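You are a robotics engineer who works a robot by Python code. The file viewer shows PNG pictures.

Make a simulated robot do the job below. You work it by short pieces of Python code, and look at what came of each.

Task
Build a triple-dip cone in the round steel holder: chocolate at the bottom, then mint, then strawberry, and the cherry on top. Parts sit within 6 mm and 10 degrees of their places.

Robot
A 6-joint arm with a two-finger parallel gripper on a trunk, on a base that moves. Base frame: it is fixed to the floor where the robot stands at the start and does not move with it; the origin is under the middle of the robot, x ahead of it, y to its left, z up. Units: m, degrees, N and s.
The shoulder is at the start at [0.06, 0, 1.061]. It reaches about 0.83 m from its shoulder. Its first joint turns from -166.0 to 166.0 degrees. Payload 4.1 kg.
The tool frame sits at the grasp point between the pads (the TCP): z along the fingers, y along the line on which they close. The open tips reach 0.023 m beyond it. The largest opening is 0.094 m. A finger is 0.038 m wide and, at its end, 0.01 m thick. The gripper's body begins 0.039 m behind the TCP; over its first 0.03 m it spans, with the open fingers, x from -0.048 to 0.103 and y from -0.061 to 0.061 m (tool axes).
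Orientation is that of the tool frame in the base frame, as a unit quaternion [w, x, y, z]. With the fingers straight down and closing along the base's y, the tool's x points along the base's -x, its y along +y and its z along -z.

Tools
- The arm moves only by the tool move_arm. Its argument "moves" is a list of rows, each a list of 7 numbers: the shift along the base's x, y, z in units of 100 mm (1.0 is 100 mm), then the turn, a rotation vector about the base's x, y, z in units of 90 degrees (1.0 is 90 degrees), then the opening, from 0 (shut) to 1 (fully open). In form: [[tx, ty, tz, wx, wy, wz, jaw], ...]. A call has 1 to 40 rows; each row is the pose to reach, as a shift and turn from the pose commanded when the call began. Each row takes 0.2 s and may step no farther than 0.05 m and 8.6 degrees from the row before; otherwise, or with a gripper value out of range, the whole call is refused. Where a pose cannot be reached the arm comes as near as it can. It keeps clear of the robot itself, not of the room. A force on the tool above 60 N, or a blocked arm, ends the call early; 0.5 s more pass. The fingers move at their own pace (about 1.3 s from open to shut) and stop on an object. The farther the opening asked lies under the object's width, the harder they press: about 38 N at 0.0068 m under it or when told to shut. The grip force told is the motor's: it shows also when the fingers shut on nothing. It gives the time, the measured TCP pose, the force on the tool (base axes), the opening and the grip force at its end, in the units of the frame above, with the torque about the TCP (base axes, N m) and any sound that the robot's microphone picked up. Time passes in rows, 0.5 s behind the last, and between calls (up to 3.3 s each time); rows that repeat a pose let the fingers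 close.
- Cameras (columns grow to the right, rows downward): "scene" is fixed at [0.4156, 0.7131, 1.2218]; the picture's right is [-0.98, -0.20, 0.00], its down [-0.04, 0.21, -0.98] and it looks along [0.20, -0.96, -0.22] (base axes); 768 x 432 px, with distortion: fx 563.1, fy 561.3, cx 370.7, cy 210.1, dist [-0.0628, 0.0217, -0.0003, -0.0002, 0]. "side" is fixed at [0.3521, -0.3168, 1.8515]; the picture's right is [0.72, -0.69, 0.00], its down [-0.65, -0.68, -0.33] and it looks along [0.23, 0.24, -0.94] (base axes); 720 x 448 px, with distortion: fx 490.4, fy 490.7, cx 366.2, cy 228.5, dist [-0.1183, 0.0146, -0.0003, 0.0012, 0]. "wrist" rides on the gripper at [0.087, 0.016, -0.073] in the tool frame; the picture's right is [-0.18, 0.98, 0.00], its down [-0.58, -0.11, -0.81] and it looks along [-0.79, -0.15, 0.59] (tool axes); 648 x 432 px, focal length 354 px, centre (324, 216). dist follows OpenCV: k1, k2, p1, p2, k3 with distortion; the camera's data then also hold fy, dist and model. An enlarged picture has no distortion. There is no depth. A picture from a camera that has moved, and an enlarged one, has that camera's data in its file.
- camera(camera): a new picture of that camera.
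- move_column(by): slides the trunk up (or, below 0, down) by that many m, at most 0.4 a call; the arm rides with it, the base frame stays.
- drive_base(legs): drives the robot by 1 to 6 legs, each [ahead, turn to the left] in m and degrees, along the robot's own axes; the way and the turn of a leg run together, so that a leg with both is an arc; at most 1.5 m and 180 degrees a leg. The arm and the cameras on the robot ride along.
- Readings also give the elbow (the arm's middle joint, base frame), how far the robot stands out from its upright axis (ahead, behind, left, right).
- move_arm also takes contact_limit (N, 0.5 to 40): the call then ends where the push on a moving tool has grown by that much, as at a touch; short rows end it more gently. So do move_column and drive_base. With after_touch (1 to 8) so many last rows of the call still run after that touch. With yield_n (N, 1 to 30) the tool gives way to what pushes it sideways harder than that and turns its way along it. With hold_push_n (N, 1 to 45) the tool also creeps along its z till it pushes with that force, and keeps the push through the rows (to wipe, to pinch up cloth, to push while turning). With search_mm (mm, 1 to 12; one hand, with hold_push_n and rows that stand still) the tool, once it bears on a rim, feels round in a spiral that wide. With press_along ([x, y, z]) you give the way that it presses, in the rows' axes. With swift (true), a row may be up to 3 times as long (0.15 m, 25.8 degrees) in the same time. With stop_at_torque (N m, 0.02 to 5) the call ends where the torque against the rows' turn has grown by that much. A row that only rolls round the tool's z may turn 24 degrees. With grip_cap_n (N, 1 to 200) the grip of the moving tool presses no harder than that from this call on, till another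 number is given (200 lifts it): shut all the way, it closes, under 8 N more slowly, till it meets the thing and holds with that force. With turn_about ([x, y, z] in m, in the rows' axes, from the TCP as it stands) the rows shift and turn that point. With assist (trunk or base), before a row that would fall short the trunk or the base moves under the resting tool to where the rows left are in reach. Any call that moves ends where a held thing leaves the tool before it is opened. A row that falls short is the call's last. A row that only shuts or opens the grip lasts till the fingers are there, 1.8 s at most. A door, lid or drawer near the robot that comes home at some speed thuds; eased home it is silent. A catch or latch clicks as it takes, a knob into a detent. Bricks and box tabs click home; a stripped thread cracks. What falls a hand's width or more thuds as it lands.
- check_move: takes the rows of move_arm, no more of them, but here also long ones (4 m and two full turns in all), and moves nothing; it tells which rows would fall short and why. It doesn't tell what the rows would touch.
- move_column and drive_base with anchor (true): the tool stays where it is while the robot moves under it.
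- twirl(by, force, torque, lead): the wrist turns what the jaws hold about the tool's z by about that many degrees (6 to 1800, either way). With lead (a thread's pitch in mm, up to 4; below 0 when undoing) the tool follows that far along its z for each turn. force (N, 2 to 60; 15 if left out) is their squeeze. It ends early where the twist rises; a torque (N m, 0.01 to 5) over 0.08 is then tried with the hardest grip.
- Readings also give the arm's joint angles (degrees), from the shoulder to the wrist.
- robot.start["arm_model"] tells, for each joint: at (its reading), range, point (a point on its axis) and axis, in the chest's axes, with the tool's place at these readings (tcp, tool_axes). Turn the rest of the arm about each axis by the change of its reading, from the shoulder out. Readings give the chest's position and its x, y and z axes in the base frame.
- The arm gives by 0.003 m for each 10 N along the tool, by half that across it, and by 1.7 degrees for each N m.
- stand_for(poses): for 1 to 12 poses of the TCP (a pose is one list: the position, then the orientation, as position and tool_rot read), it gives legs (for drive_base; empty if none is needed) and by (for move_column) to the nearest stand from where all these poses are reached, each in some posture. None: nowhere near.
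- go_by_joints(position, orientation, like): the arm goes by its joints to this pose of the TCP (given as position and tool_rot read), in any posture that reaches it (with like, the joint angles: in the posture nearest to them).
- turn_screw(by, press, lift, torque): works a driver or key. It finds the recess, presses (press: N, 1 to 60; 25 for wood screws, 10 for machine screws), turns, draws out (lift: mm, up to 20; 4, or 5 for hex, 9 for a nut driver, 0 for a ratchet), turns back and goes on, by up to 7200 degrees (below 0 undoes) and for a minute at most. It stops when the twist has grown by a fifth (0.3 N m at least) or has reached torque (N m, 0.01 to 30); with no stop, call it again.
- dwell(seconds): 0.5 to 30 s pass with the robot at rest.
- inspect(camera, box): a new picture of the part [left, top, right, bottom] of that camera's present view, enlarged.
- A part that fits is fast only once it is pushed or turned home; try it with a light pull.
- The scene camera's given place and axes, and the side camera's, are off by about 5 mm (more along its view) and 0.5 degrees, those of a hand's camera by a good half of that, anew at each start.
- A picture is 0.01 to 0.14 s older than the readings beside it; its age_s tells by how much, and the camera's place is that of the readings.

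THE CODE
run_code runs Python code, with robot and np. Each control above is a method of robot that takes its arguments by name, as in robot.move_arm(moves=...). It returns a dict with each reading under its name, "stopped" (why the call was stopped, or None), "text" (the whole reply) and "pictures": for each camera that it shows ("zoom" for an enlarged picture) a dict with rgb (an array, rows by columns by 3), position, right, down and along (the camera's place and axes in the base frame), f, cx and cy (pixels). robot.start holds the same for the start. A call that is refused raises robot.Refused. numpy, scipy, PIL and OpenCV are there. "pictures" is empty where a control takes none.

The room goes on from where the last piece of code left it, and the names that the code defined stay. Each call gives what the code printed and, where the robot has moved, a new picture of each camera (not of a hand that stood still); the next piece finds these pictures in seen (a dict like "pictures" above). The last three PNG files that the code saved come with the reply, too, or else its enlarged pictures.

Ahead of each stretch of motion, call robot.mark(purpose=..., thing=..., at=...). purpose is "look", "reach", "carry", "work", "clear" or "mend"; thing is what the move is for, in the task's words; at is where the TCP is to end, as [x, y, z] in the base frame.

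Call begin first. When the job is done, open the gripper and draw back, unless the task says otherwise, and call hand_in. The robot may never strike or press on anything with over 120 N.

Request:
begin()

```text
The code runs in /workdir/runs/start0.
t: 0.0
position: [0.2549, -0.3168, 1.1665]
tool_rot: [0.0, -0.001, 1.0, 0.0]
wrist_force: [-0.5, 0.7, -0.1]
torque: [0.02, -0.03, 0.01]
finger_gap: 0.0938
grasp_force: 0.2
joint angles: [58.4, -0.3, 0.0, 101.5, 0.0, 78.8, -58.4]
elbow: [0.0797, -0.0286, 1.3734]
trunk travel left (down, up): [-0.491, 0.099]
robot x, y, heading: [-0.0027, -0.0006, -0.3]
stands out: [0.306, 0.255, 0.272, 0.378]
chest position: [-0.0004, 0.0007, 1.0604]
chest axes: [[1.0, 0.0, 0.0], [0.0, 1.0, 0.0], [0.0, 0.0, 1.0]]
at 0 s; pictures: scene, wrist, side
```

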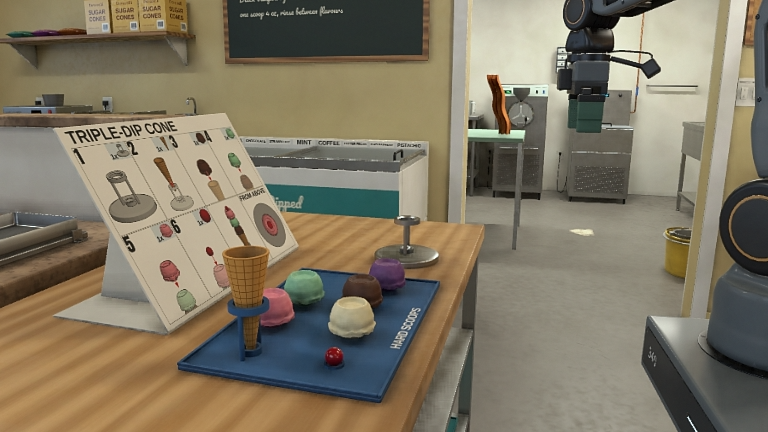

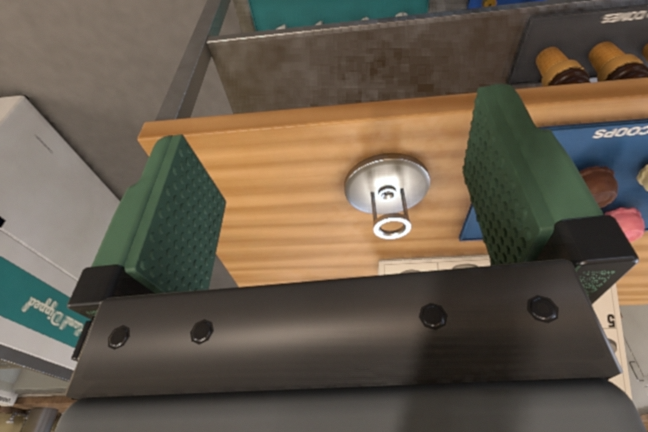

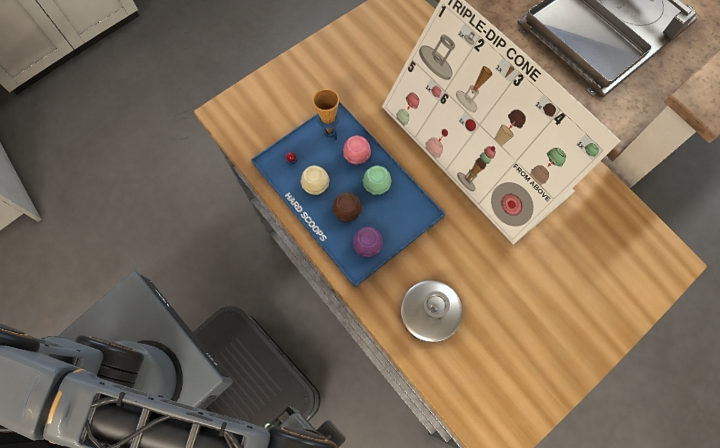

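```python
from PIL import Image
print(robot.start.keys())
for k,v in robot.start.items():
    if k not in('pictures',): print(k, v)
for k,v in robot.start['pictures'].items():
    print(k,{a:b for a,b in v.items() if a!='rgb'})
def insp(cam,box,name):
    r=robot.inspect(camera=cam,box=box)
    p=r['pictures']['zoom']
    Image.fromarray(np.asarray(p['rgb']).astype('uint8')).save(name)
    print({a:b for a,b in p.items() if a!='rgb'}, np.asarray(p['rgb']).shape)
    return p
z1=insp('scene',[45,105,315,340],'a.png')
z2=insp('side',[375,0,625,250],'b.png')
z3=insp('scene',[170,200,450,410],'c.png')
```

```text
dict_keys(['stopped', 'text', 't', 'position', 'tool_rot', 'wrist_force', 'torque', 'finger_gap', 'grasp_force', 'joint angles', 'elbow', 'trunk travel left (down, up)', 'robot x, y, heading', 'stands out', 'chest position', 'chest axes', 'pictures', 'arm_model'])
stopped None
text t: 0.0
position: [0.2549, -0.3168, 1.1665]
tool_rot: [0.0, -0.001, 1.0, 0.0]
wrist_force: [-0.5, 0.7, -0.1]
torque: [0.02, -0.03, 0.01]
finger_gap: 0.0938
grasp_force: 0.2
joint angles: [58.4, -0.3, 0.0, 101.5, 0.0, 78.8, -58.4]
elbow: [0.0797, -0.0286, 1.3734]
trunk travel left (down, up): [-0.491, 0.099]
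robot x, y, heading: [-0.0027, -0.0006, -0.3]
stands out: [0.306, 0.255, 0.272, 0.378]
chest position: [-0.0004, 0.0007, 1.0604]
chest axes: [[1.0, 0.0, 0.0], [0.0, 1.0, 0.0], [0.0, 0.0, 1.0]]
t 0.0
position [0.2549, -0.3168, 1.1665]
tool_rot [0.0, -0.001, 1.0, 0.0]
wrist_force [-0.5, 0.7, -0.1]
torque [0.02, -0.03, 0.01]
finger_gap 0.0938
grasp_force 0.2
joint angles [58.4, -0.3, 0.0, 101.5, 0.0, 78.8, -58.4]
elbow [0.0797, -0.0286, 1.3734]
trunk travel left (down, up) [-0.491, 0.099]
robot x, y, heading [-0.0027, -0.0006, -0.3]
stands out [0.306, 0.255, 0.272, 0.378]
chest position [-0.0004, 0.0007, 1.0604]
chest axes [[1.0, 0.0, 0.0], [0.0, 1.0, 0.0], [0.0, 0.0, 1.0]]
arm_model {'at': [58.38, -0.3, 0.0, 101.54, 0.0, 78.76, -58.38], 'range': [[-164.0, 164.0], [-84.0, 118.0], [0.0, 0.0], [2.0, 147.0], [-164.0, 164.0], [-115.0, 115.0], [-172.0, 172.0]], 'point': [[0.06, 0.0, -0.1608], [0.06, 0.0, 0.0001], [0.0598, 0.0004, 0.0937], [0.0782, -0.0295, 0.3124], [0.1373, -0.1255, 0.3269], [0.2551, -0.3168, 0.2823], [0.2551, -0.3168, 0.2123]], 'axis': [[0.0, 0.0, -1.0], [0.8516, 0.5242, 0.0], [0.0, 0.0, 0.0], [0.8516, 0.5242, 0.0], [0.5142, -0.8353, -0.1949], [0.8516, 0.5242, -0.0001], [-0.0001, -0.0001, -1.0]], 'slides': [False, False, False, False, False, False, False], 'tcp': [0.2551, -0.3168, 0.1053], 'tool_axes': [[-1.0, 0.0, 0.0001], [0.0, 1.0, -0.0001], [-0.0001, -0.0001, -1.0]]}
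scene {'position': array([0.4156, 0.7131, 1.2218]), 'right': array([-0.9793, -0.2025,  0.    ]), 'down': array([-0.0444,  0.215 , -0.9756]), 'along': array([ 0.1975, -0.9554, -0.2195]), 'f': 563.1, 'cx': 370.7, 'cy': 210.1, 'fy': 561.3, 'dist': array([-0.0628,  0.0217, -0.0003, -0.0002,  0.    ]), 'model': 'radial', 'age_s': 0.089}
wrist {'position': array([ 0.1688, -0.2999,  1.2393]), 'right': array([1.833e-01, 9.831e-01, 8.000e-04]), 'down': array([ 0.5813, -0.109 ,  0.8063]), 'along': array([ 0.7927, -0.1473, -0.5915]), 'f': 354.4, 'cx': 324.0, 'cy': 216.0, 'age_s': 0.088}
side {'position': array([ 0.3521, -0.3168,  1.8515]), 'right': array([ 0.7211, -0.6928,  0.    ]), 'down': array([-0.6531, -0.6798, -0.3336]), 'along': array([ 0.2311,  0.2406, -0.9427]), 'f': 490.4, 'cx': 366.2, 'cy': 228.5, 'fy': 490.7, 'dist': array([-0.1183,  0.0146, -0.0003,  0.0012,  0.    ]), 'model': 'radial', 'age_s': 0.093}
{'position': array([0.4156, 0.7131, 1.2218]), 'right': array([-0.9793, -0.2025,  0.    ]), 'down': array([-0.0444,  0.215 , -0.9756]), 'along': array([ 0.1975, -0.9554, -0.2195]), 'f': 1017.4, 'cx': 734.9, 'cy': 194.2, 'age_s': 0.089} (435, 768, 3)
{'position': array([ 0.3521, -0.3168,  1.8515]), 'right': array([ 0.7211, -0.6928,  0.    ]), 'down': array([-0.6531, -0.6798, -0.3336]), 'along': array([ 0.2311,  0.2406, -0.9427]), 'f': 832.4, 'cx': 119.1, 'cy': 412.1, 'age_s': 0.093} (450, 720, 3)
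{'position': array([0.4156, 0.7131, 1.2218]), 'right': array([-0.9793, -0.2025,  0.    ]), 'down': array([-0.0444,  0.215 , -0.9756]), 'along': array([ 0.1975, -0.9554, -0.2195]), 'f': 1145.8, 'cx': 509.7, 'cy': 20.7, 'age_s': 0.089} (435, 768, 3)
at 0 s; pictures: a.png, b.png, c.png
```

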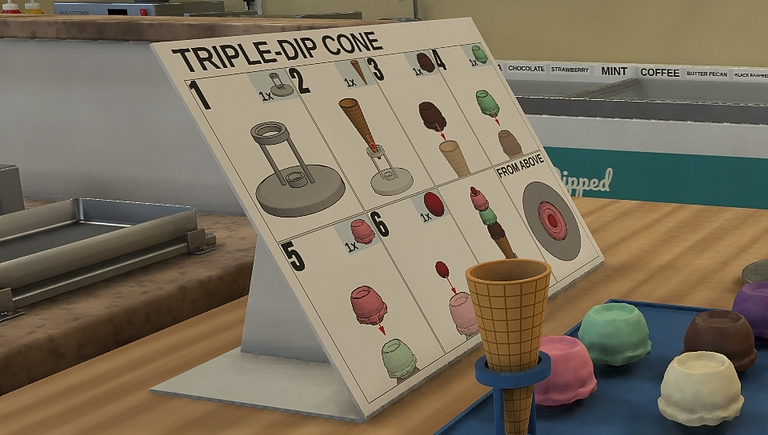

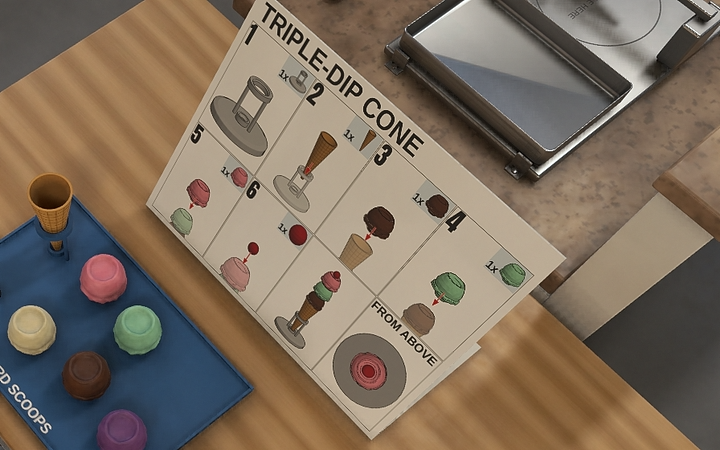

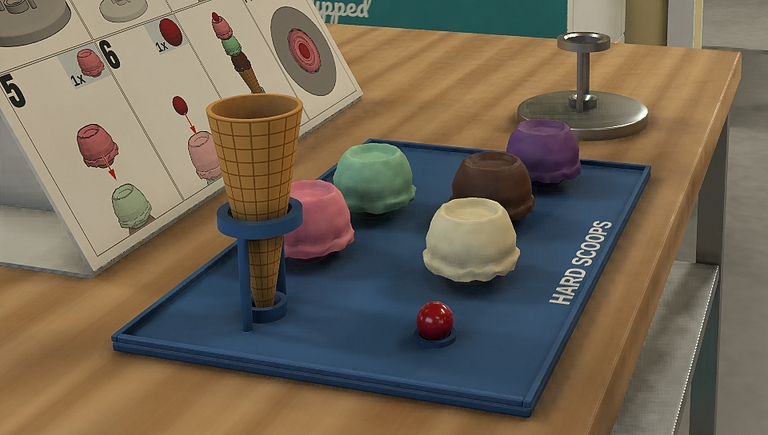

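```python
Z={}
Z['s_cone']=insp('scene',[180,235,320,375],'a.png')
Z['s_scoops']=insp('scene',[260,250,420,345],'b.png')
Z['s_holder']=insp('scene',[345,200,473,272],'c.png')
```

```text
{'position': array([0.4156, 0.7131, 1.2218]), 'right': array([-0.9793, -0.2025,  0.    ]), 'down': array([-0.0444,  0.215 , -0.9756]), 'along': array([ 0.1975, -0.9554, -0.2195]), 'f': 1719.7, 'cx': 756.1, 'cy': -76.4, 'age_s': 0.089} (435, 768, 3)
{'position': array([0.4156, 0.7131, 1.2218]), 'right': array([-0.9793, -0.2025,  0.    ]), 'down': array([-0.0444,  0.215 , -0.9756]), 'along': array([ 0.1975, -0.9554, -0.2195]), 'f': 2549.5, 'cx': 523.9, 'cy': -181.3, 'age_s': 0.089} (435, 768, 3)
{'position': array([0.4156, 0.7131, 1.2218]), 'right': array([-0.9793, -0.2025,  0.    ]), 'down': array([-0.0444,  0.215 , -0.9756]), 'along': array([ 0.1975, -0.9554, -0.2195]), 'f': 3372.1, 'cx': 153.7, 'cy': 61.3, 'age_s': 0.089} (435, 768, 3)
at 0 s; pictures: a.png, b.png, c.png
```

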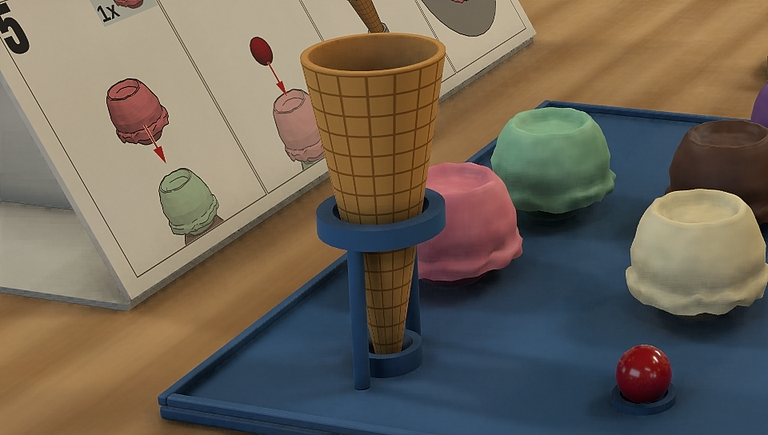

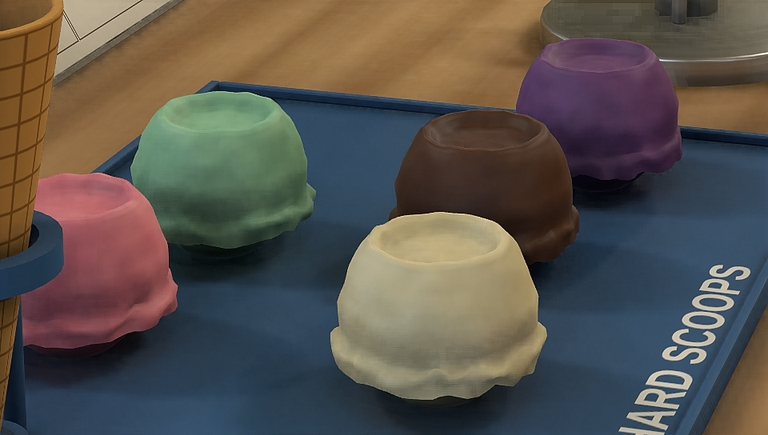

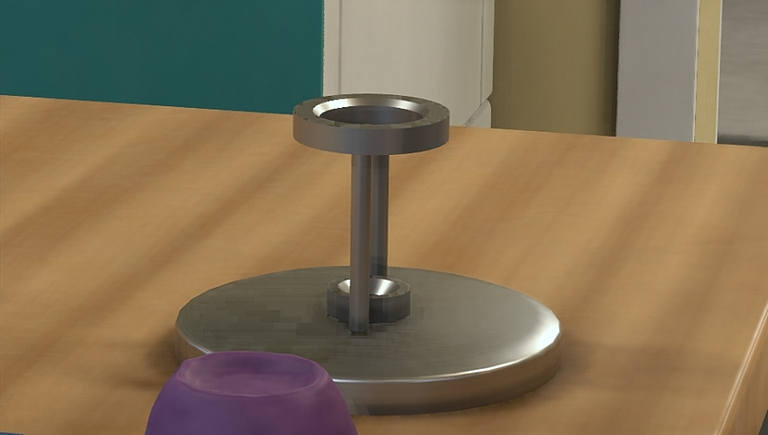

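```python
Z['t_cone']=insp('side',[265,80,395,175],'a.png')
Z['t_scoops']=insp('side',[270,125,420,265],'b.png')
Z['t_holder']=insp('side',[372,273,492,348],'c.png')
```

```text
{'position': array([ 0.3521, -0.3168,  1.8515]), 'right': array([ 0.7211, -0.6928,  0.    ]), 'down': array([-0.6531, -0.6798, -0.3336]), 'along': array([ 0.2311,  0.2406, -0.9427]), 'f': 2268.5, 'cx': 530.9, 'cy': 697.8, 'age_s': 0.093} (450, 720, 3)
{'position': array([ 0.3521, -0.3168,  1.8515]), 'right': array([ 0.7211, -0.6928,  0.    ]), 'down': array([-0.6531, -0.6798, -0.3336]), 'along': array([ 0.2311,  0.2406, -0.9427]), 'f': 1562.3, 'cx': 428.6, 'cy': 332.9, 'age_s': 0.093} (450, 720, 3)
{'position': array([ 0.3521, -0.3168,  1.8515]), 'right': array([ 0.7211, -0.6928,  0.    ]), 'down': array([-0.6531, -0.6798, -0.3336]), 'along': array([ 0.2311,  0.2406, -0.9427]), 'f': 2878.2, 'cx': -31.5, 'cy': -261.4, 'age_s': 0.093} (450, 720, 3)
at 0 s; pictures: a.png, b.png, c.png
```

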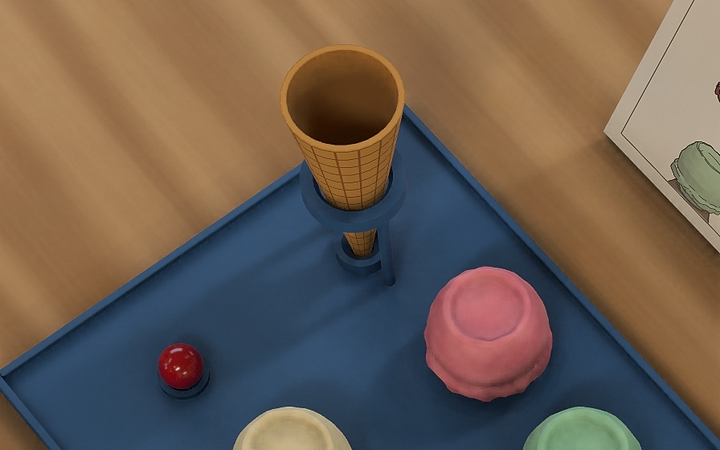

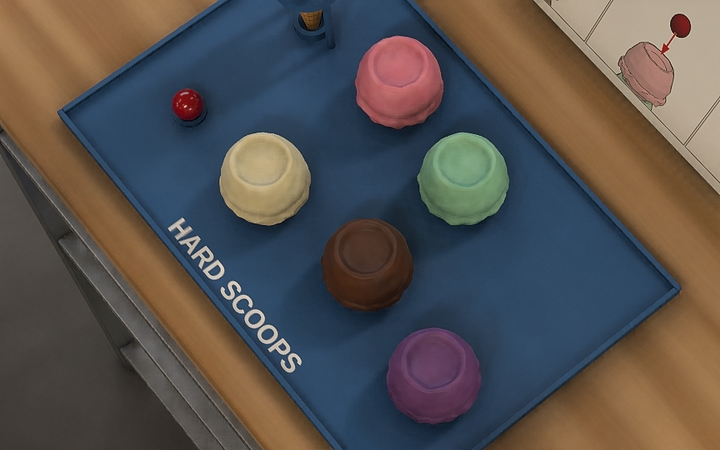

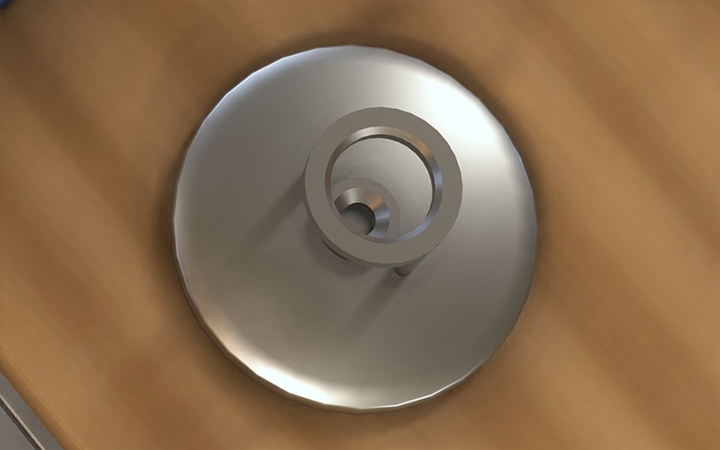

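```python
Z['w_holder']=insp('wrist',[325,140,475,250],'a.png')
Z['w_sc']=insp('wrist',[500,110,648,260],'b.png')
def ray(p,u,v):
    d=p['along']+p['right']*(u-p['cx'])/p['f']+p['down']*(v-p['cy'])/p.get('fy',p['f'])
    return np.array(p['position'],float),d/np.linalg.norm(d)
def proj(p,X):
    d=np.array(X,float)-p['position']
    return np.stack([p['cx']+p['f']*(d@p['right'])/(d@p['along']),p['cy']+p['f']*(d@p['down'])/(d@p['along'])],-1)
def tri(*obs):
    A=np.zeros((3,3));b=np.zeros(3);R=[]
    for k,u,v in obs:
        o,d=ray(Z[k] if isinstance(k,str) else k,u,v);M=np.eye(3)-np.outer(d,d);A+=M;b+=M@o;R.append((o,M))
    X=np.linalg.solve(A,b)
    return X.round(4),[round(np.linalg.norm(M@(X-o))*1000,1) for o,M in R]
def onz(k,u,v,z):
    o,d=ray(Z[k] if isinstance(k,str) else k,u,v);return (o+d*(z-o[2])/d[2]).round(4)
print('cone top',tri(('s_cone',373.5,54),('t_cone',343,97)))
print('cherry',tri(('s_cone',644,373),('t_cone',181,365.5)))
print('holder ring',tri(('s_holder',371.5,111),('t_holder',384,185)))
print('holder low',tri(('s_holder',369,286),('t_holder',361,212)))
print('mint',tri(('s_scoops',220,112),('t_scoops',465,162)))
print('choc',tri(('s_scoops',485,130),('t_scoops',366,247)))
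print('van',tri(('s_scoops',440,238),('t_scoops',260,162)))
print('purple',tri(('s_scoops',598,55),('t_scoops',433,359)))
print('straw',tri(('s_cone',455,179),('t_scoops',399,62)))
```

```text
{'position': array([ 0.1688, -0.2999,  1.2393]), 'right': array([1.833e-01, 9.831e-01, 8.000e-04]), 'down': array([ 0.5813, -0.109 ,  0.8063]), 'along': array([ 0.7927, -0.1473, -0.5915]), 'f': 1391.8, 'cx': 25.5, 'cy': 298.5, 'age_s': 0.088} (432, 648, 3)
{'position': array([ 0.1688, -0.2999,  1.2393]), 'right': array([1.833e-01, 9.831e-01, 8.000e-04]), 'down': array([ 0.5813, -0.109 ,  0.8063]), 'along': array([ 0.7927, -0.1473, -0.5915]), 'f': 1020.7, 'cx': -285.1, 'cy': 305.3, 'age_s': 0.088} (432, 648, 3)
cone top (array([0.6806, 0.1401, 1.0341]), [np.float64(0.9), np.float64(0.9)])
cherry (array([0.5757, 0.1489, 0.9199]), [np.float64(1.1), np.float64(1.1)])
holder ring (array([ 0.5554, -0.2861,  0.98  ]), [np.float64(1.6), np.float64(1.6)])
holder low (array([ 0.556 , -0.2851,  0.9246]), [np.float64(2.3), np.float64(2.3)])
mint (array([ 0.6672, -0.0211,  0.9535]), [np.float64(1.3), np.float64(1.3)])
choc (array([ 0.5814, -0.0203,  0.9541]), [np.float64(1.9), np.float64(1.9)])
van (array([0.5735, 0.0689, 0.9541]), [np.float64(1.1), np.float64(1.1)])
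purple (array([ 0.5604, -0.102 ,  0.9539]), [np.float64(2.0), np.float64(2.0)])
straw (array([0.6849, 0.0591, 0.9543]), [np.float64(2.5), np.float64(2.5)])
at 0 s; pictures: a.png, b.png
```

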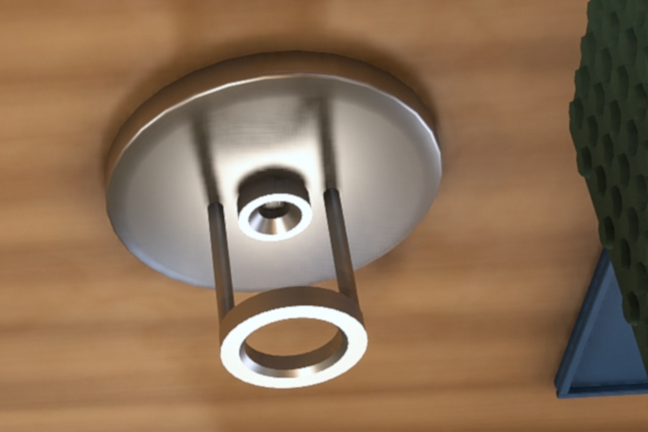

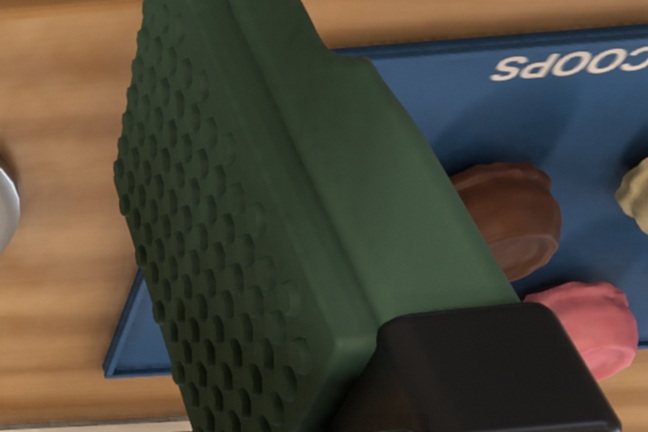

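```python
_=insp('side',[440,135,560,230],'a.png')
_=insp('scene',[540,30,680,140],'b.png')
_=insp('scene',[140,200,300,320],'c.png')
print('holder ring 3',tri(('s_holder',371.5,111),('t_holder',384,185),('w_holder',294,346)))
print('holder low 3',tri(('s_holder',369,286),('t_holder',361,212),('w_holder',275,217)))
print(onz('w_holder',294,346,0.98),onz('w_holder',275,217,0.9246))
Z['s_card']=z1;Z['t_card']=z2;Z['s_tray']=z3
print('card bottom L',tri(('s_card',366,418),('t_card',147,205)))
print('card bottom R',tri(('s_card',604,260),('t_card',372,437)))
print('card top R',tri(('s_card',471,17),('t_card',566,258)))
print('tray corner',tri(('s_tray',112,338),('t_cone',406,104)))
print('tray corner',tri(('s_tray',527,404),('t_scoops',59,111)))
print('tray corner',tri(('s_tray',370,139),('t_scoops',681,288)))
print('blue ring',tri(('s_cone',381,209),('t_cone',353,176)))
for p in [(195,110),(706,266),(540,447)]:
    S=robot.start['pictures']['side']
    import cv2
    K=np.array([[S['f'],0,S['cx']],[0,S['fy'],S['cy']],[0,0,1]])
    n=cv2.undistortPoints(np.array([[p]],float),K,S['dist'])[0,0]
    d=S['along']+S['right']*n[0]+S['down']*n[1]
    print(p,S['position']+d*(0.9-S['position'][2])/d[2])
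```

```text
{'position': array([ 0.3521, -0.3168,  1.8515]), 'right': array([ 0.7211, -0.6928,  0.    ]), 'down': array([-0.6531, -0.6798, -0.3336]), 'along': array([ 0.2311,  0.2406, -0.9427]), 'f': 2272.7, 'cx': -270.3, 'cy': 442.7, 'age_s': 0.093} (450, 720, 3)
{'position': array([0.4156, 0.7131, 1.2218]), 'right': array([-0.9793, -0.2025,  0.    ]), 'down': array([-0.0444,  0.215 , -0.9756]), 'along': array([ 0.1975, -0.9554, -0.2195]), 'f': 2149.9, 'cx': -545.7, 'cy': 705.3, 'age_s': 0.089} (435, 768, 3)
{'position': array([0.4156, 0.7131, 1.2218]), 'right': array([-0.9793, -0.2025,  0.    ]), 'down': array([-0.0444,  0.215 , -0.9756]), 'along': array([ 0.1975, -0.9554, -0.2195]), 'f': 2010.5, 'cx': 927.2, 'cy': 36.4, 'age_s': 0.089} (435, 768, 3)
holder ring 3 (array([ 0.5554, -0.2842,  0.9812]), [np.float64(2.0), np.float64(2.3), np.float64(2.1)])
holder low 3 (array([ 0.5561, -0.2838,  0.9257]), [np.float64(2.8), np.float64(2.3), np.float64(1.5)])
[ 0.5587 -0.2821  0.98  ] [ 0.5589 -0.2825  0.9246]
card bottom L (array([0.8102, 0.1074, 0.9071]), [np.float64(0.8), np.float64(0.8)])
card bottom R (array([ 0.7758, -0.3076,  0.9077]), [np.float64(2.8), np.float64(2.8)])
card top R (array([ 0.9228, -0.3217,  1.1684]), [np.float64(2.0), np.float64(2.0)])
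tray corner (array([0.751 , 0.1861, 0.9093]), [np.float64(0.2), np.float64(0.2)])
tray corner (array([0.512 , 0.209 , 0.9116]), [np.float64(1.0), np.float64(1.0)])
tray corner (array([ 0.7197, -0.1678,  0.9117]), [np.float64(1.3), np.float64(1.3)])
blue ring (array([0.6806, 0.1407, 0.9728]), [np.float64(1.0), np.float64(1.0)])
(195, 110) [0.50108984 0.40884906 0.9       ]
(706, 266) [ 1.04696028 -0.63485521  0.9       ]
(540, 447) [ 0.52034292 -0.60268166  0.9       ]
at 0 s; pictures: a.png, b.png, c.png
```

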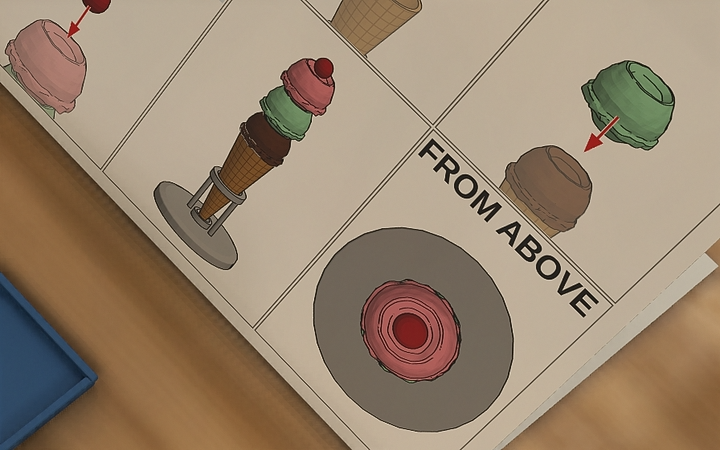

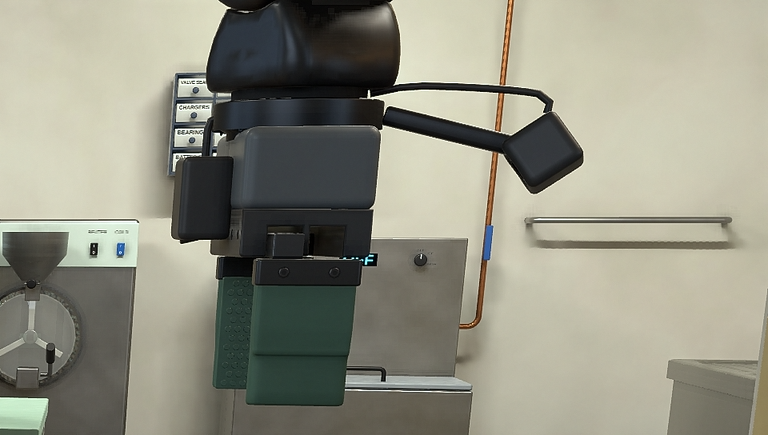

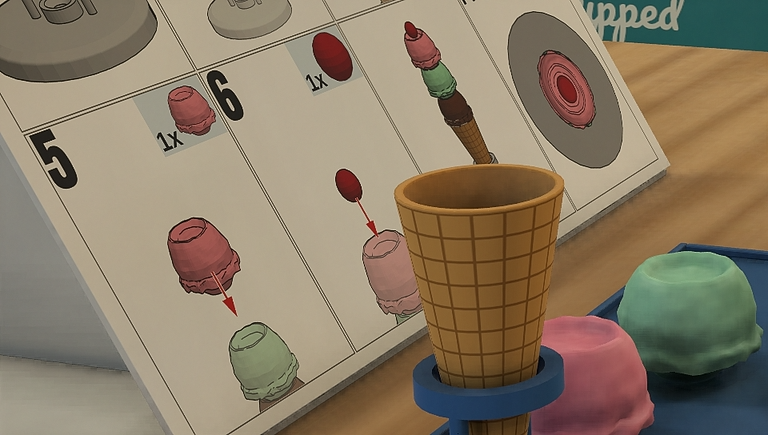

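```python
import io,contextlib
def q(cam,box):
    r=robot.inspect(camera=cam,box=[float(b) for b in box]); return r['pictures']['zoom']
def fullproj(cam,X,S=None):
    S=S or robot.start['pictures'][cam]
    d=np.array(X,float)-S['position']; x=d@S['right']/(d@S['along']); y=d@S['down']/(d@S['along'])
    if 'dist' in S:
        k1,k2,p1,p2,k3=S['dist']; r2=x*x+y*y; f=1+k1*r2+k2*r2*r2
        x,y=x*f+2*p1*x*y+p2*(r2+2*x*x), y*f+p1*(r2+2*y*y)+2*p2*x*y
    return np.array([S['cx']+S['f']*x,S['cy']+S.get('fy',S['f'])*y])
def zoomat(cam,X,mag=6,S=None):
    W,H={'scene':(768,432),'side':(720,448),'wrist':(648,432)}[cam]
    u,v=fullproj(cam,X,S); w,h=W/mag/2,H/mag/2
    u=np.clip(u,w,W-w);v=np.clip(v,h,H-h)
    return q(cam,[u-w,v-h,u+w,v+h])
def save(p,name,pts=(),circ=(),scale=1):
    im=np.ascontiguousarray(np.asarray(p['rgb']).astype('uint8'))
    if scale!=1: im=cv2.resize(im,None,fx=scale,fy=scale,interpolation=cv2.INTER_CUBIC)
    for X in pts:
        u,v=(proj(p,X)+0.5)*scale-0.5; cv2.drawMarker(im,(int(round(u)),int(round(v))),(255,0,255),cv2.MARKER_CROSS,10,1)
    for c,r in circ:
        a=np.linspace(0,2*np.pi,48,endpoint=False)
        P=(proj(p,np.array(c)+r*np.stack([np.cos(a),np.sin(a),0*a],1))+0.5)*scale-0.5
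        for u,v in P: cv2.circle(im,(int(round(u)),int(round(v))),1,(0,255,255),-1)
    if name: Image.fromarray(im).save(name)
    return im
T=np.array(robot.start['position'])
Z['s_fing0']=zoomat('scene',T+[0,0,0.02])
pts=[T+[sx*0.019,y,-0.023] for sx in(-1,1) for y in(-0.047,0.047,0.057)]
print(proj(Z['s_fing0'],pts))
save(Z['s_fing0'],'a.png',pts,scale=1.5)
Z['s_conetop']=zoomat('scene',[0.6806,0.1401,1.01]);save(Z['s_conetop'],'b.png',circ=[([0.6806,0.1401,1.0341],0.026)],scale=1.5)
Z['s_conebot']=zoomat('scene',[0.6806,0.1401,0.94]);save(Z['s_conebot'],'c.png',circ=[([0.6806,0.1401,0.9728],0.024)],scale=1.5)
```

```text
[[409.18551662 355.91171339]
 [465.97354907 381.24916912]
 [472.67359571 384.23856895]
 [280.20687143 354.00217803]
 [324.05735608 378.95003716]
 [329.22683102 381.89110688]]
at 0 s; pictures: a.png, b.png, c.png
```

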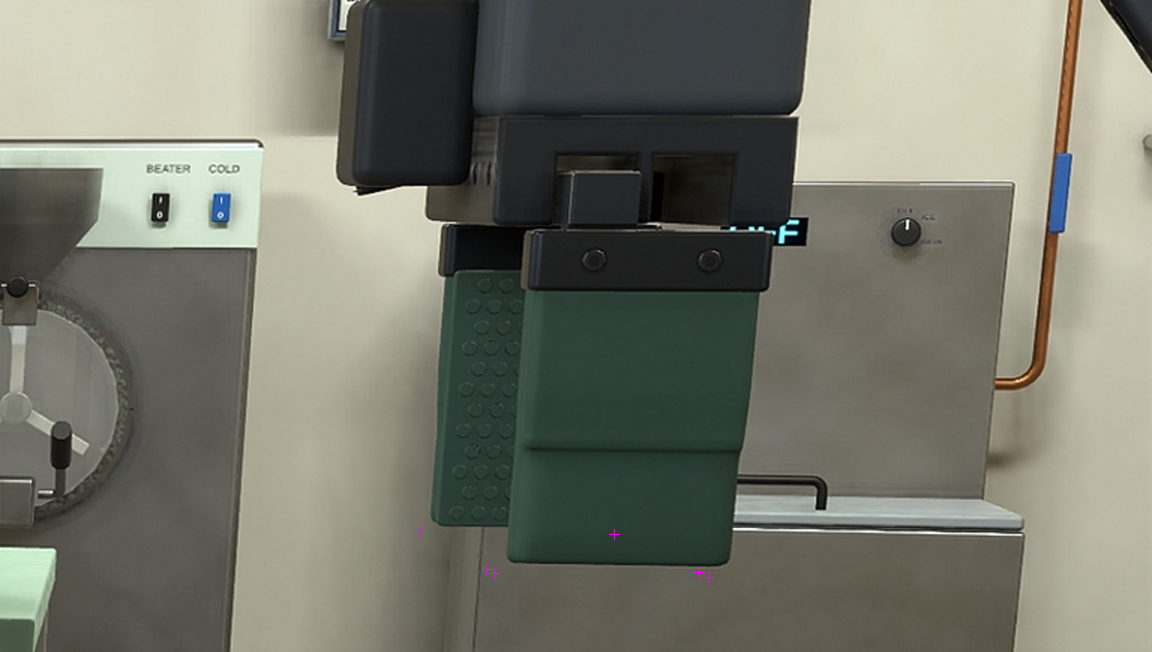

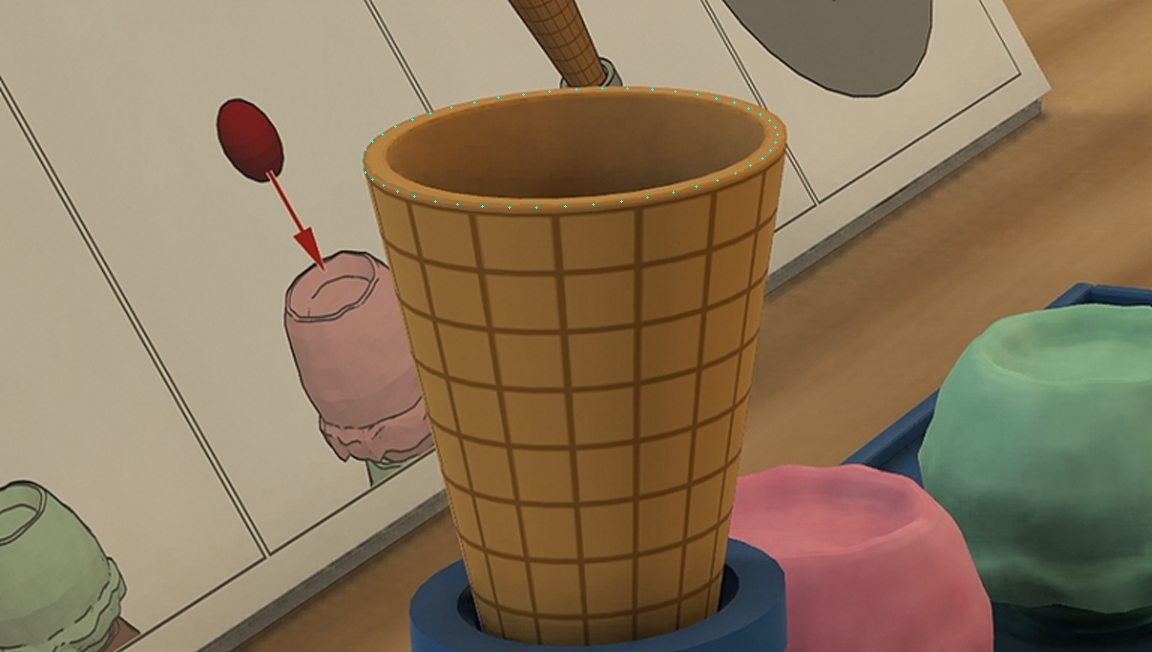

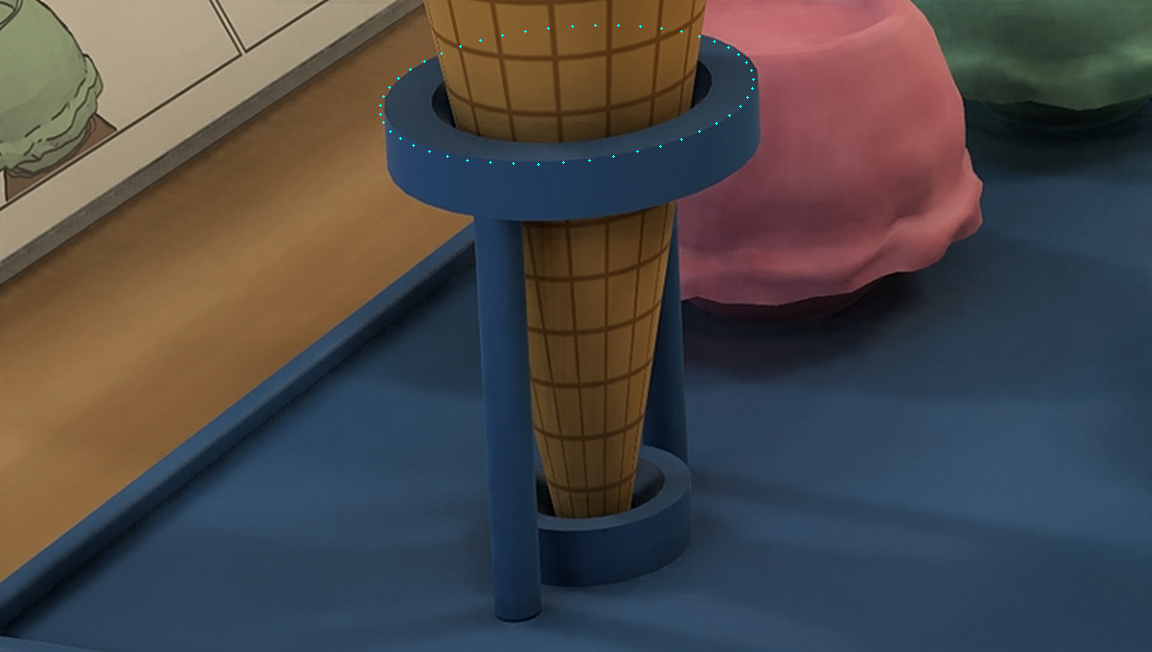

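```python
qd=[0,0,1,0]
poses=[[0.683,0.142,1.025],[0.683,0.142,1.13],[0.558,-0.283,1.13],[0.558,-0.283,1.23],[0.687,0.06,0.935],[0.584,-0.02,0.935],[0.578,0.15,0.925]]
try:
    print(robot.stand_for(poses=[p+qd for p in poses])['text'])
except Exception as e: print(e)
_=insp('side',[100,240,400,448],'a.png')
_=insp('scene',[380,220,768,432],'b.png')
def sidez(u,v,z):
    S=robot.start['pictures']['side'];K=np.array([[S['f'],0,S['cx']],[0,S['fy'],S['cy']],[0,0,1]])
    n=cv2.undistortPoints(np.array([[[u,v]]],float),K,S['dist'])[0,0]
    d=S['along']+S['right']*n[0]+S['down']*n[1]
    return (S['position']+d*(z-S['position'][2])/d[2]).round(3)
for p in [(228,306),(320,395),(193,333)]: print(p,sidez(*p,0.0),sidez(*p,0.3))
for p in [(195,110),(350,300),(461,447)]: print('edge',sidez(*p,0.9))
```

```text
legs: [[0.15, 0.0]]
by: 0.0
{'position': array([ 0.3521, -0.3168,  1.8515]), 'right': array([ 0.7211, -0.6928,  0.    ]), 'down': array([-0.6531, -0.6798, -0.3336]), 'along': array([ 0.2311,  0.2406, -0.9427]), 'f': 990.2, 'cx': 612.5, 'cy': -23.4, 'age_s': 0.093} (450, 720, 3)
{'position': array([0.4156, 0.7131, 1.2218]), 'right': array([-0.9793, -0.2025,  0.    ]), 'down': array([-0.0444,  0.215 , -0.9756]), 'along': array([ 0.1975, -0.9554, -0.2195]), 'f': 1075.8, 'cx': -17.9, 'cy': -11.2, 'age_s': 0.089} (435, 768, 3)
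(228, 306) [0.204 0.296 0.   ] [0.228 0.197 0.3  ]
(320, 395) [ 0.242 -0.19   0.   ] [ 0.26 -0.21  0.3 ]
(193, 333) [0.039 0.308 0.   ] [0.09  0.207 0.3  ]
edge [0.501 0.409 0.9  ]
edge [ 0.459 -0.159  0.9  ]
edge [ 0.417 -0.498  0.9  ]
at 0 s; pictures: scene, wrist, side, a.png, b.png
```

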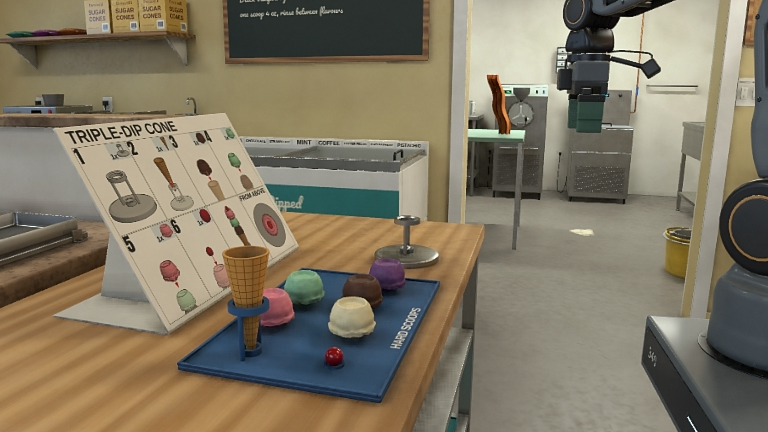

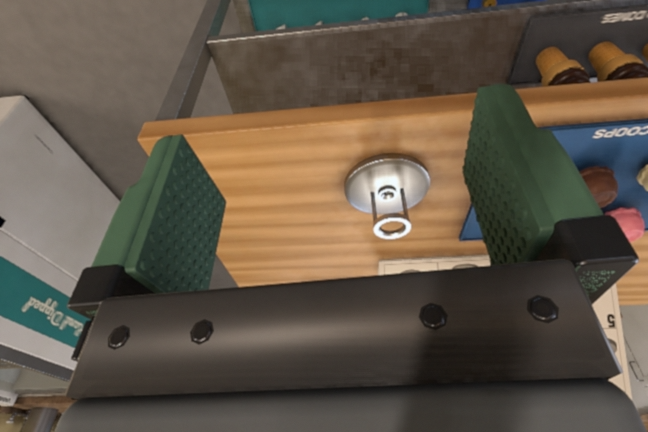

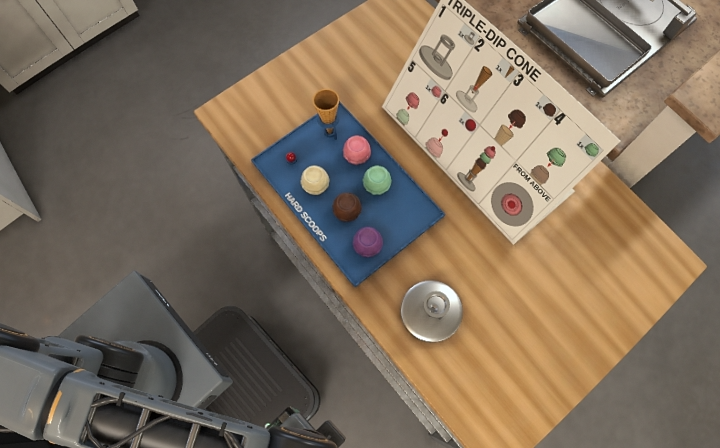

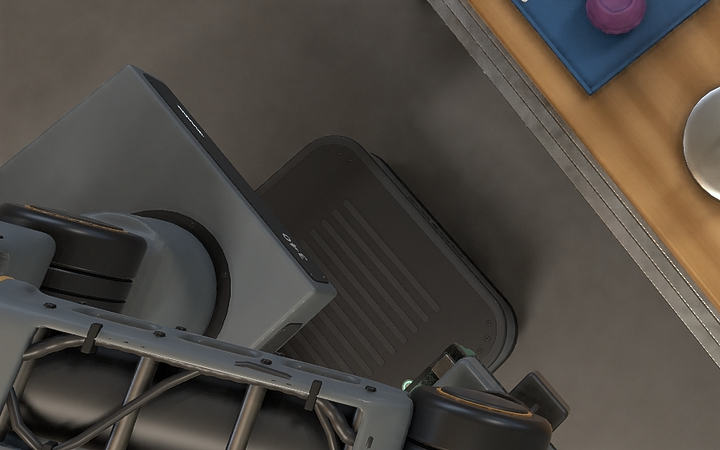

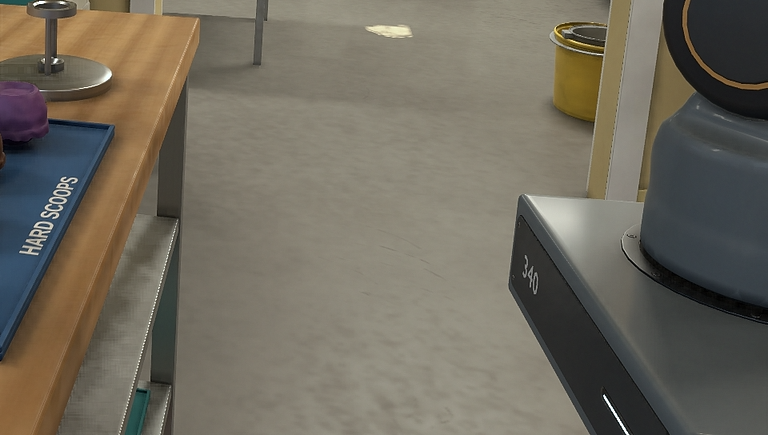

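```python
P0=dict(cone=[0.6806,0.1401,1.0341],cherry=[0.5757,0.1489,0.9199],holder=[0.5554,-0.2861,0.98],mint=[0.6672,-0.0211,0.9535],choc=[0.5814,-0.0203,0.9541],van=[0.5735,0.0689,0.9541],purple=[0.5604,-0.102,0.9539],straw=[0.6849,0.0591,0.9543])
def rulers(p,c,zs,r,name,scale=1.5):
    im=save(p,None,scale=scale)
    c=np.array(c,float); v=c-p['position']; s=np.array([v[1],-v[0],0]);s/=np.linalg.norm(s)
    for z in zs:
        for rr in r:
            for sg in(-1,1):
                u,w=(proj(p,np.array([c[0],c[1],z])+sg*rr*s)+0.5)*scale-0.5
                cv2.circle(im,(int(round(u)),int(round(w))),1,(255,0,255) ,-1)
        u,w=(proj(p,np.array([c[0],c[1],z])+max(r)*s)+0.5)*scale-0.5
        cv2.putText(im,'%.3f'%z,(int(u)+6,int(w)+4),0,0.4,(255,255,0),1)
    Image.fromarray(im).save(name)
Z['s_van']=zoomat('scene',[0.5735,0.0689,0.925]);rulers(Z['s_van'],P0['van'],np.arange(0.905,0.961,0.005),[0,0.01,0.015,0.02,0.025,0.03],'a.png')
Z['s_mint']=zoomat('scene',[0.63,-0.02,0.93]);rulers(Z['s_mint'],P0['mint'],np.arange(0.905,0.961,0.005),[0,0.01,0.015,0.02,0.025,0.03],'b.png')
Z['s_cherry']=zoomat('scene',P0['cherry']);rulers(Z['s_cherry'],P0['cherry'],np.arange(0.905,0.936,0.005),[0,0.005,0.01,0.015],'c.png')
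```

```text
at 0 s; pictures: a.png, b.png, c.png
```

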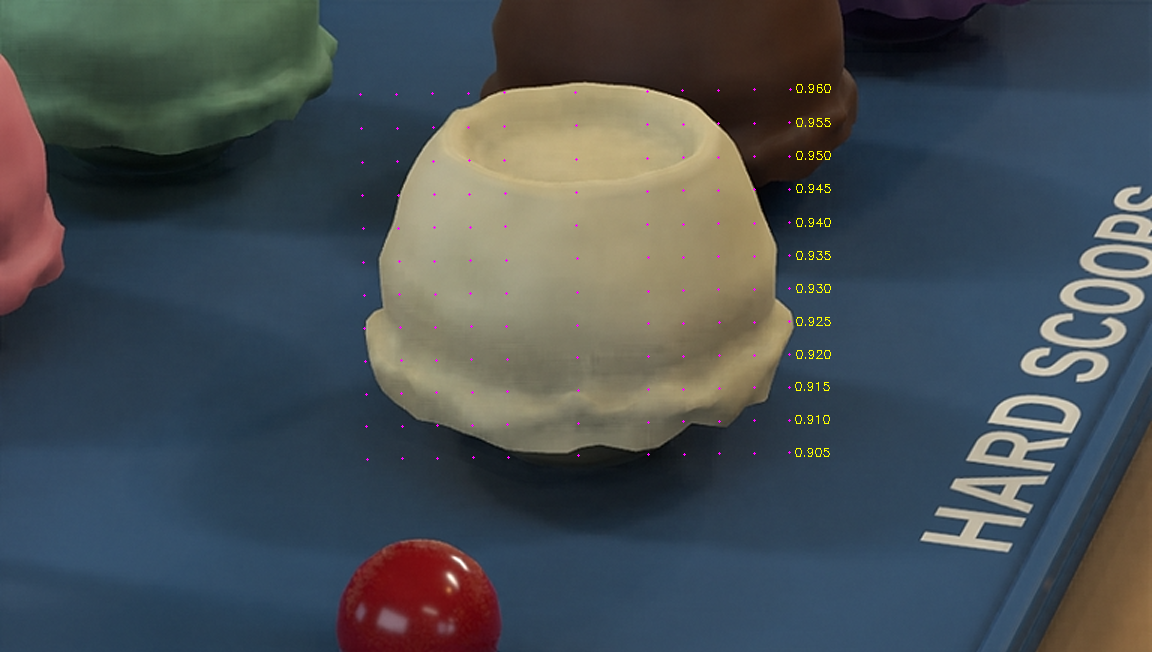

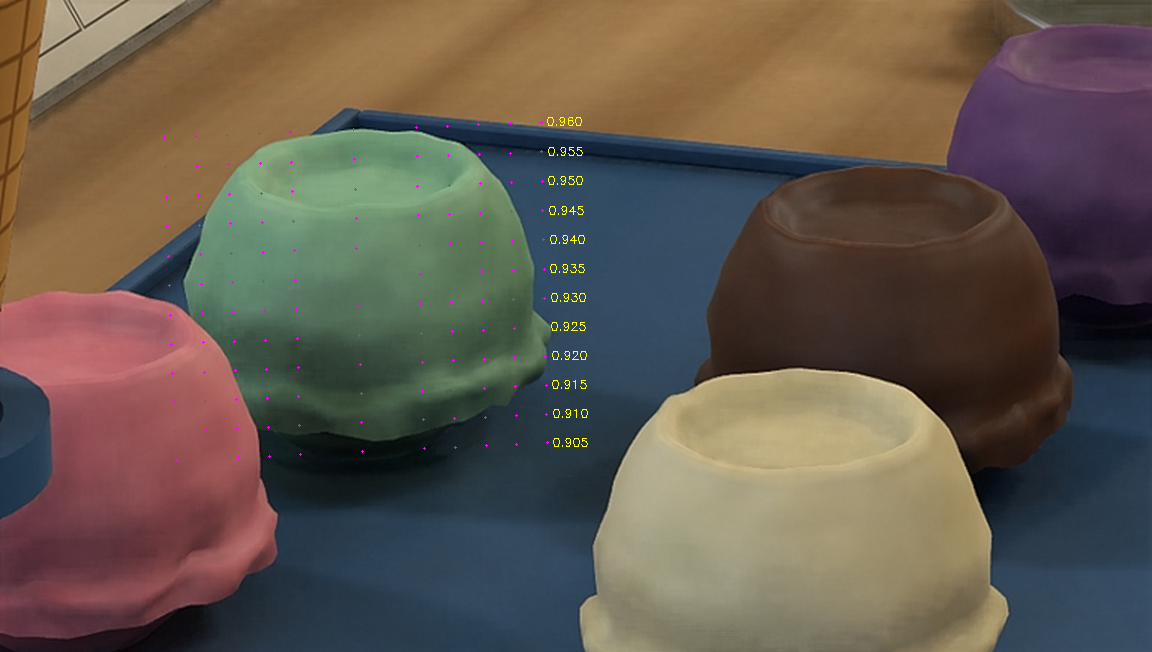

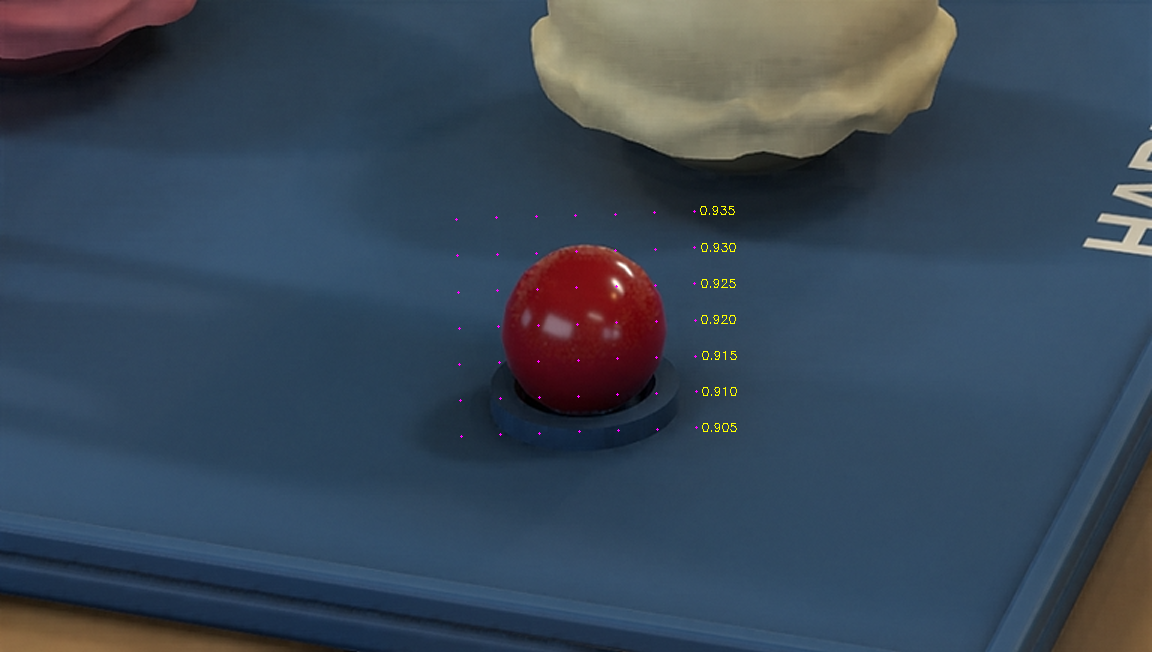

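```python
from scipy.spatial.transform import Rotation as Rot
from scipy.interpolate import CubicSpline, PchipInterpolator
LOG=[]
def show(r):
    global last
    last=r; LOG.append(r)
    print('stopped:',r['stopped']); print('\n'.join(l for l in r['text'].split('\n') if not l.startswith(('elbow','stands','chest axes'))))
    return r
robot.mark(purpose='reach',thing='cone',at=[0.365,-0.317,1.1665])
r=show(robot.drive_base(legs=[[0.11,0]]))
```

```text
stopped: None
t: 1.2
position: [0.3653, -0.3175, 1.1659]
tool_rot: [0.0, -0.001, 1.0, 0.0]
wrist_force: [-0.4, 0.7, 0.3]
torque: [0.01, 0.03, -0.01]
finger_gap: 0.0938
grasp_force: 0.0
joint angles: [58.4, -0.3, 0.0, 101.5, 0.0, 78.8, -58.4]
trunk travel left (down, up): [-0.491, 0.099]
robot x, y, heading: [0.1049, 0.0008, -0.1]
chest position: [0.1102, -0.0001, 1.0597]
at 1 s; pictures: scene, wrist, side
```

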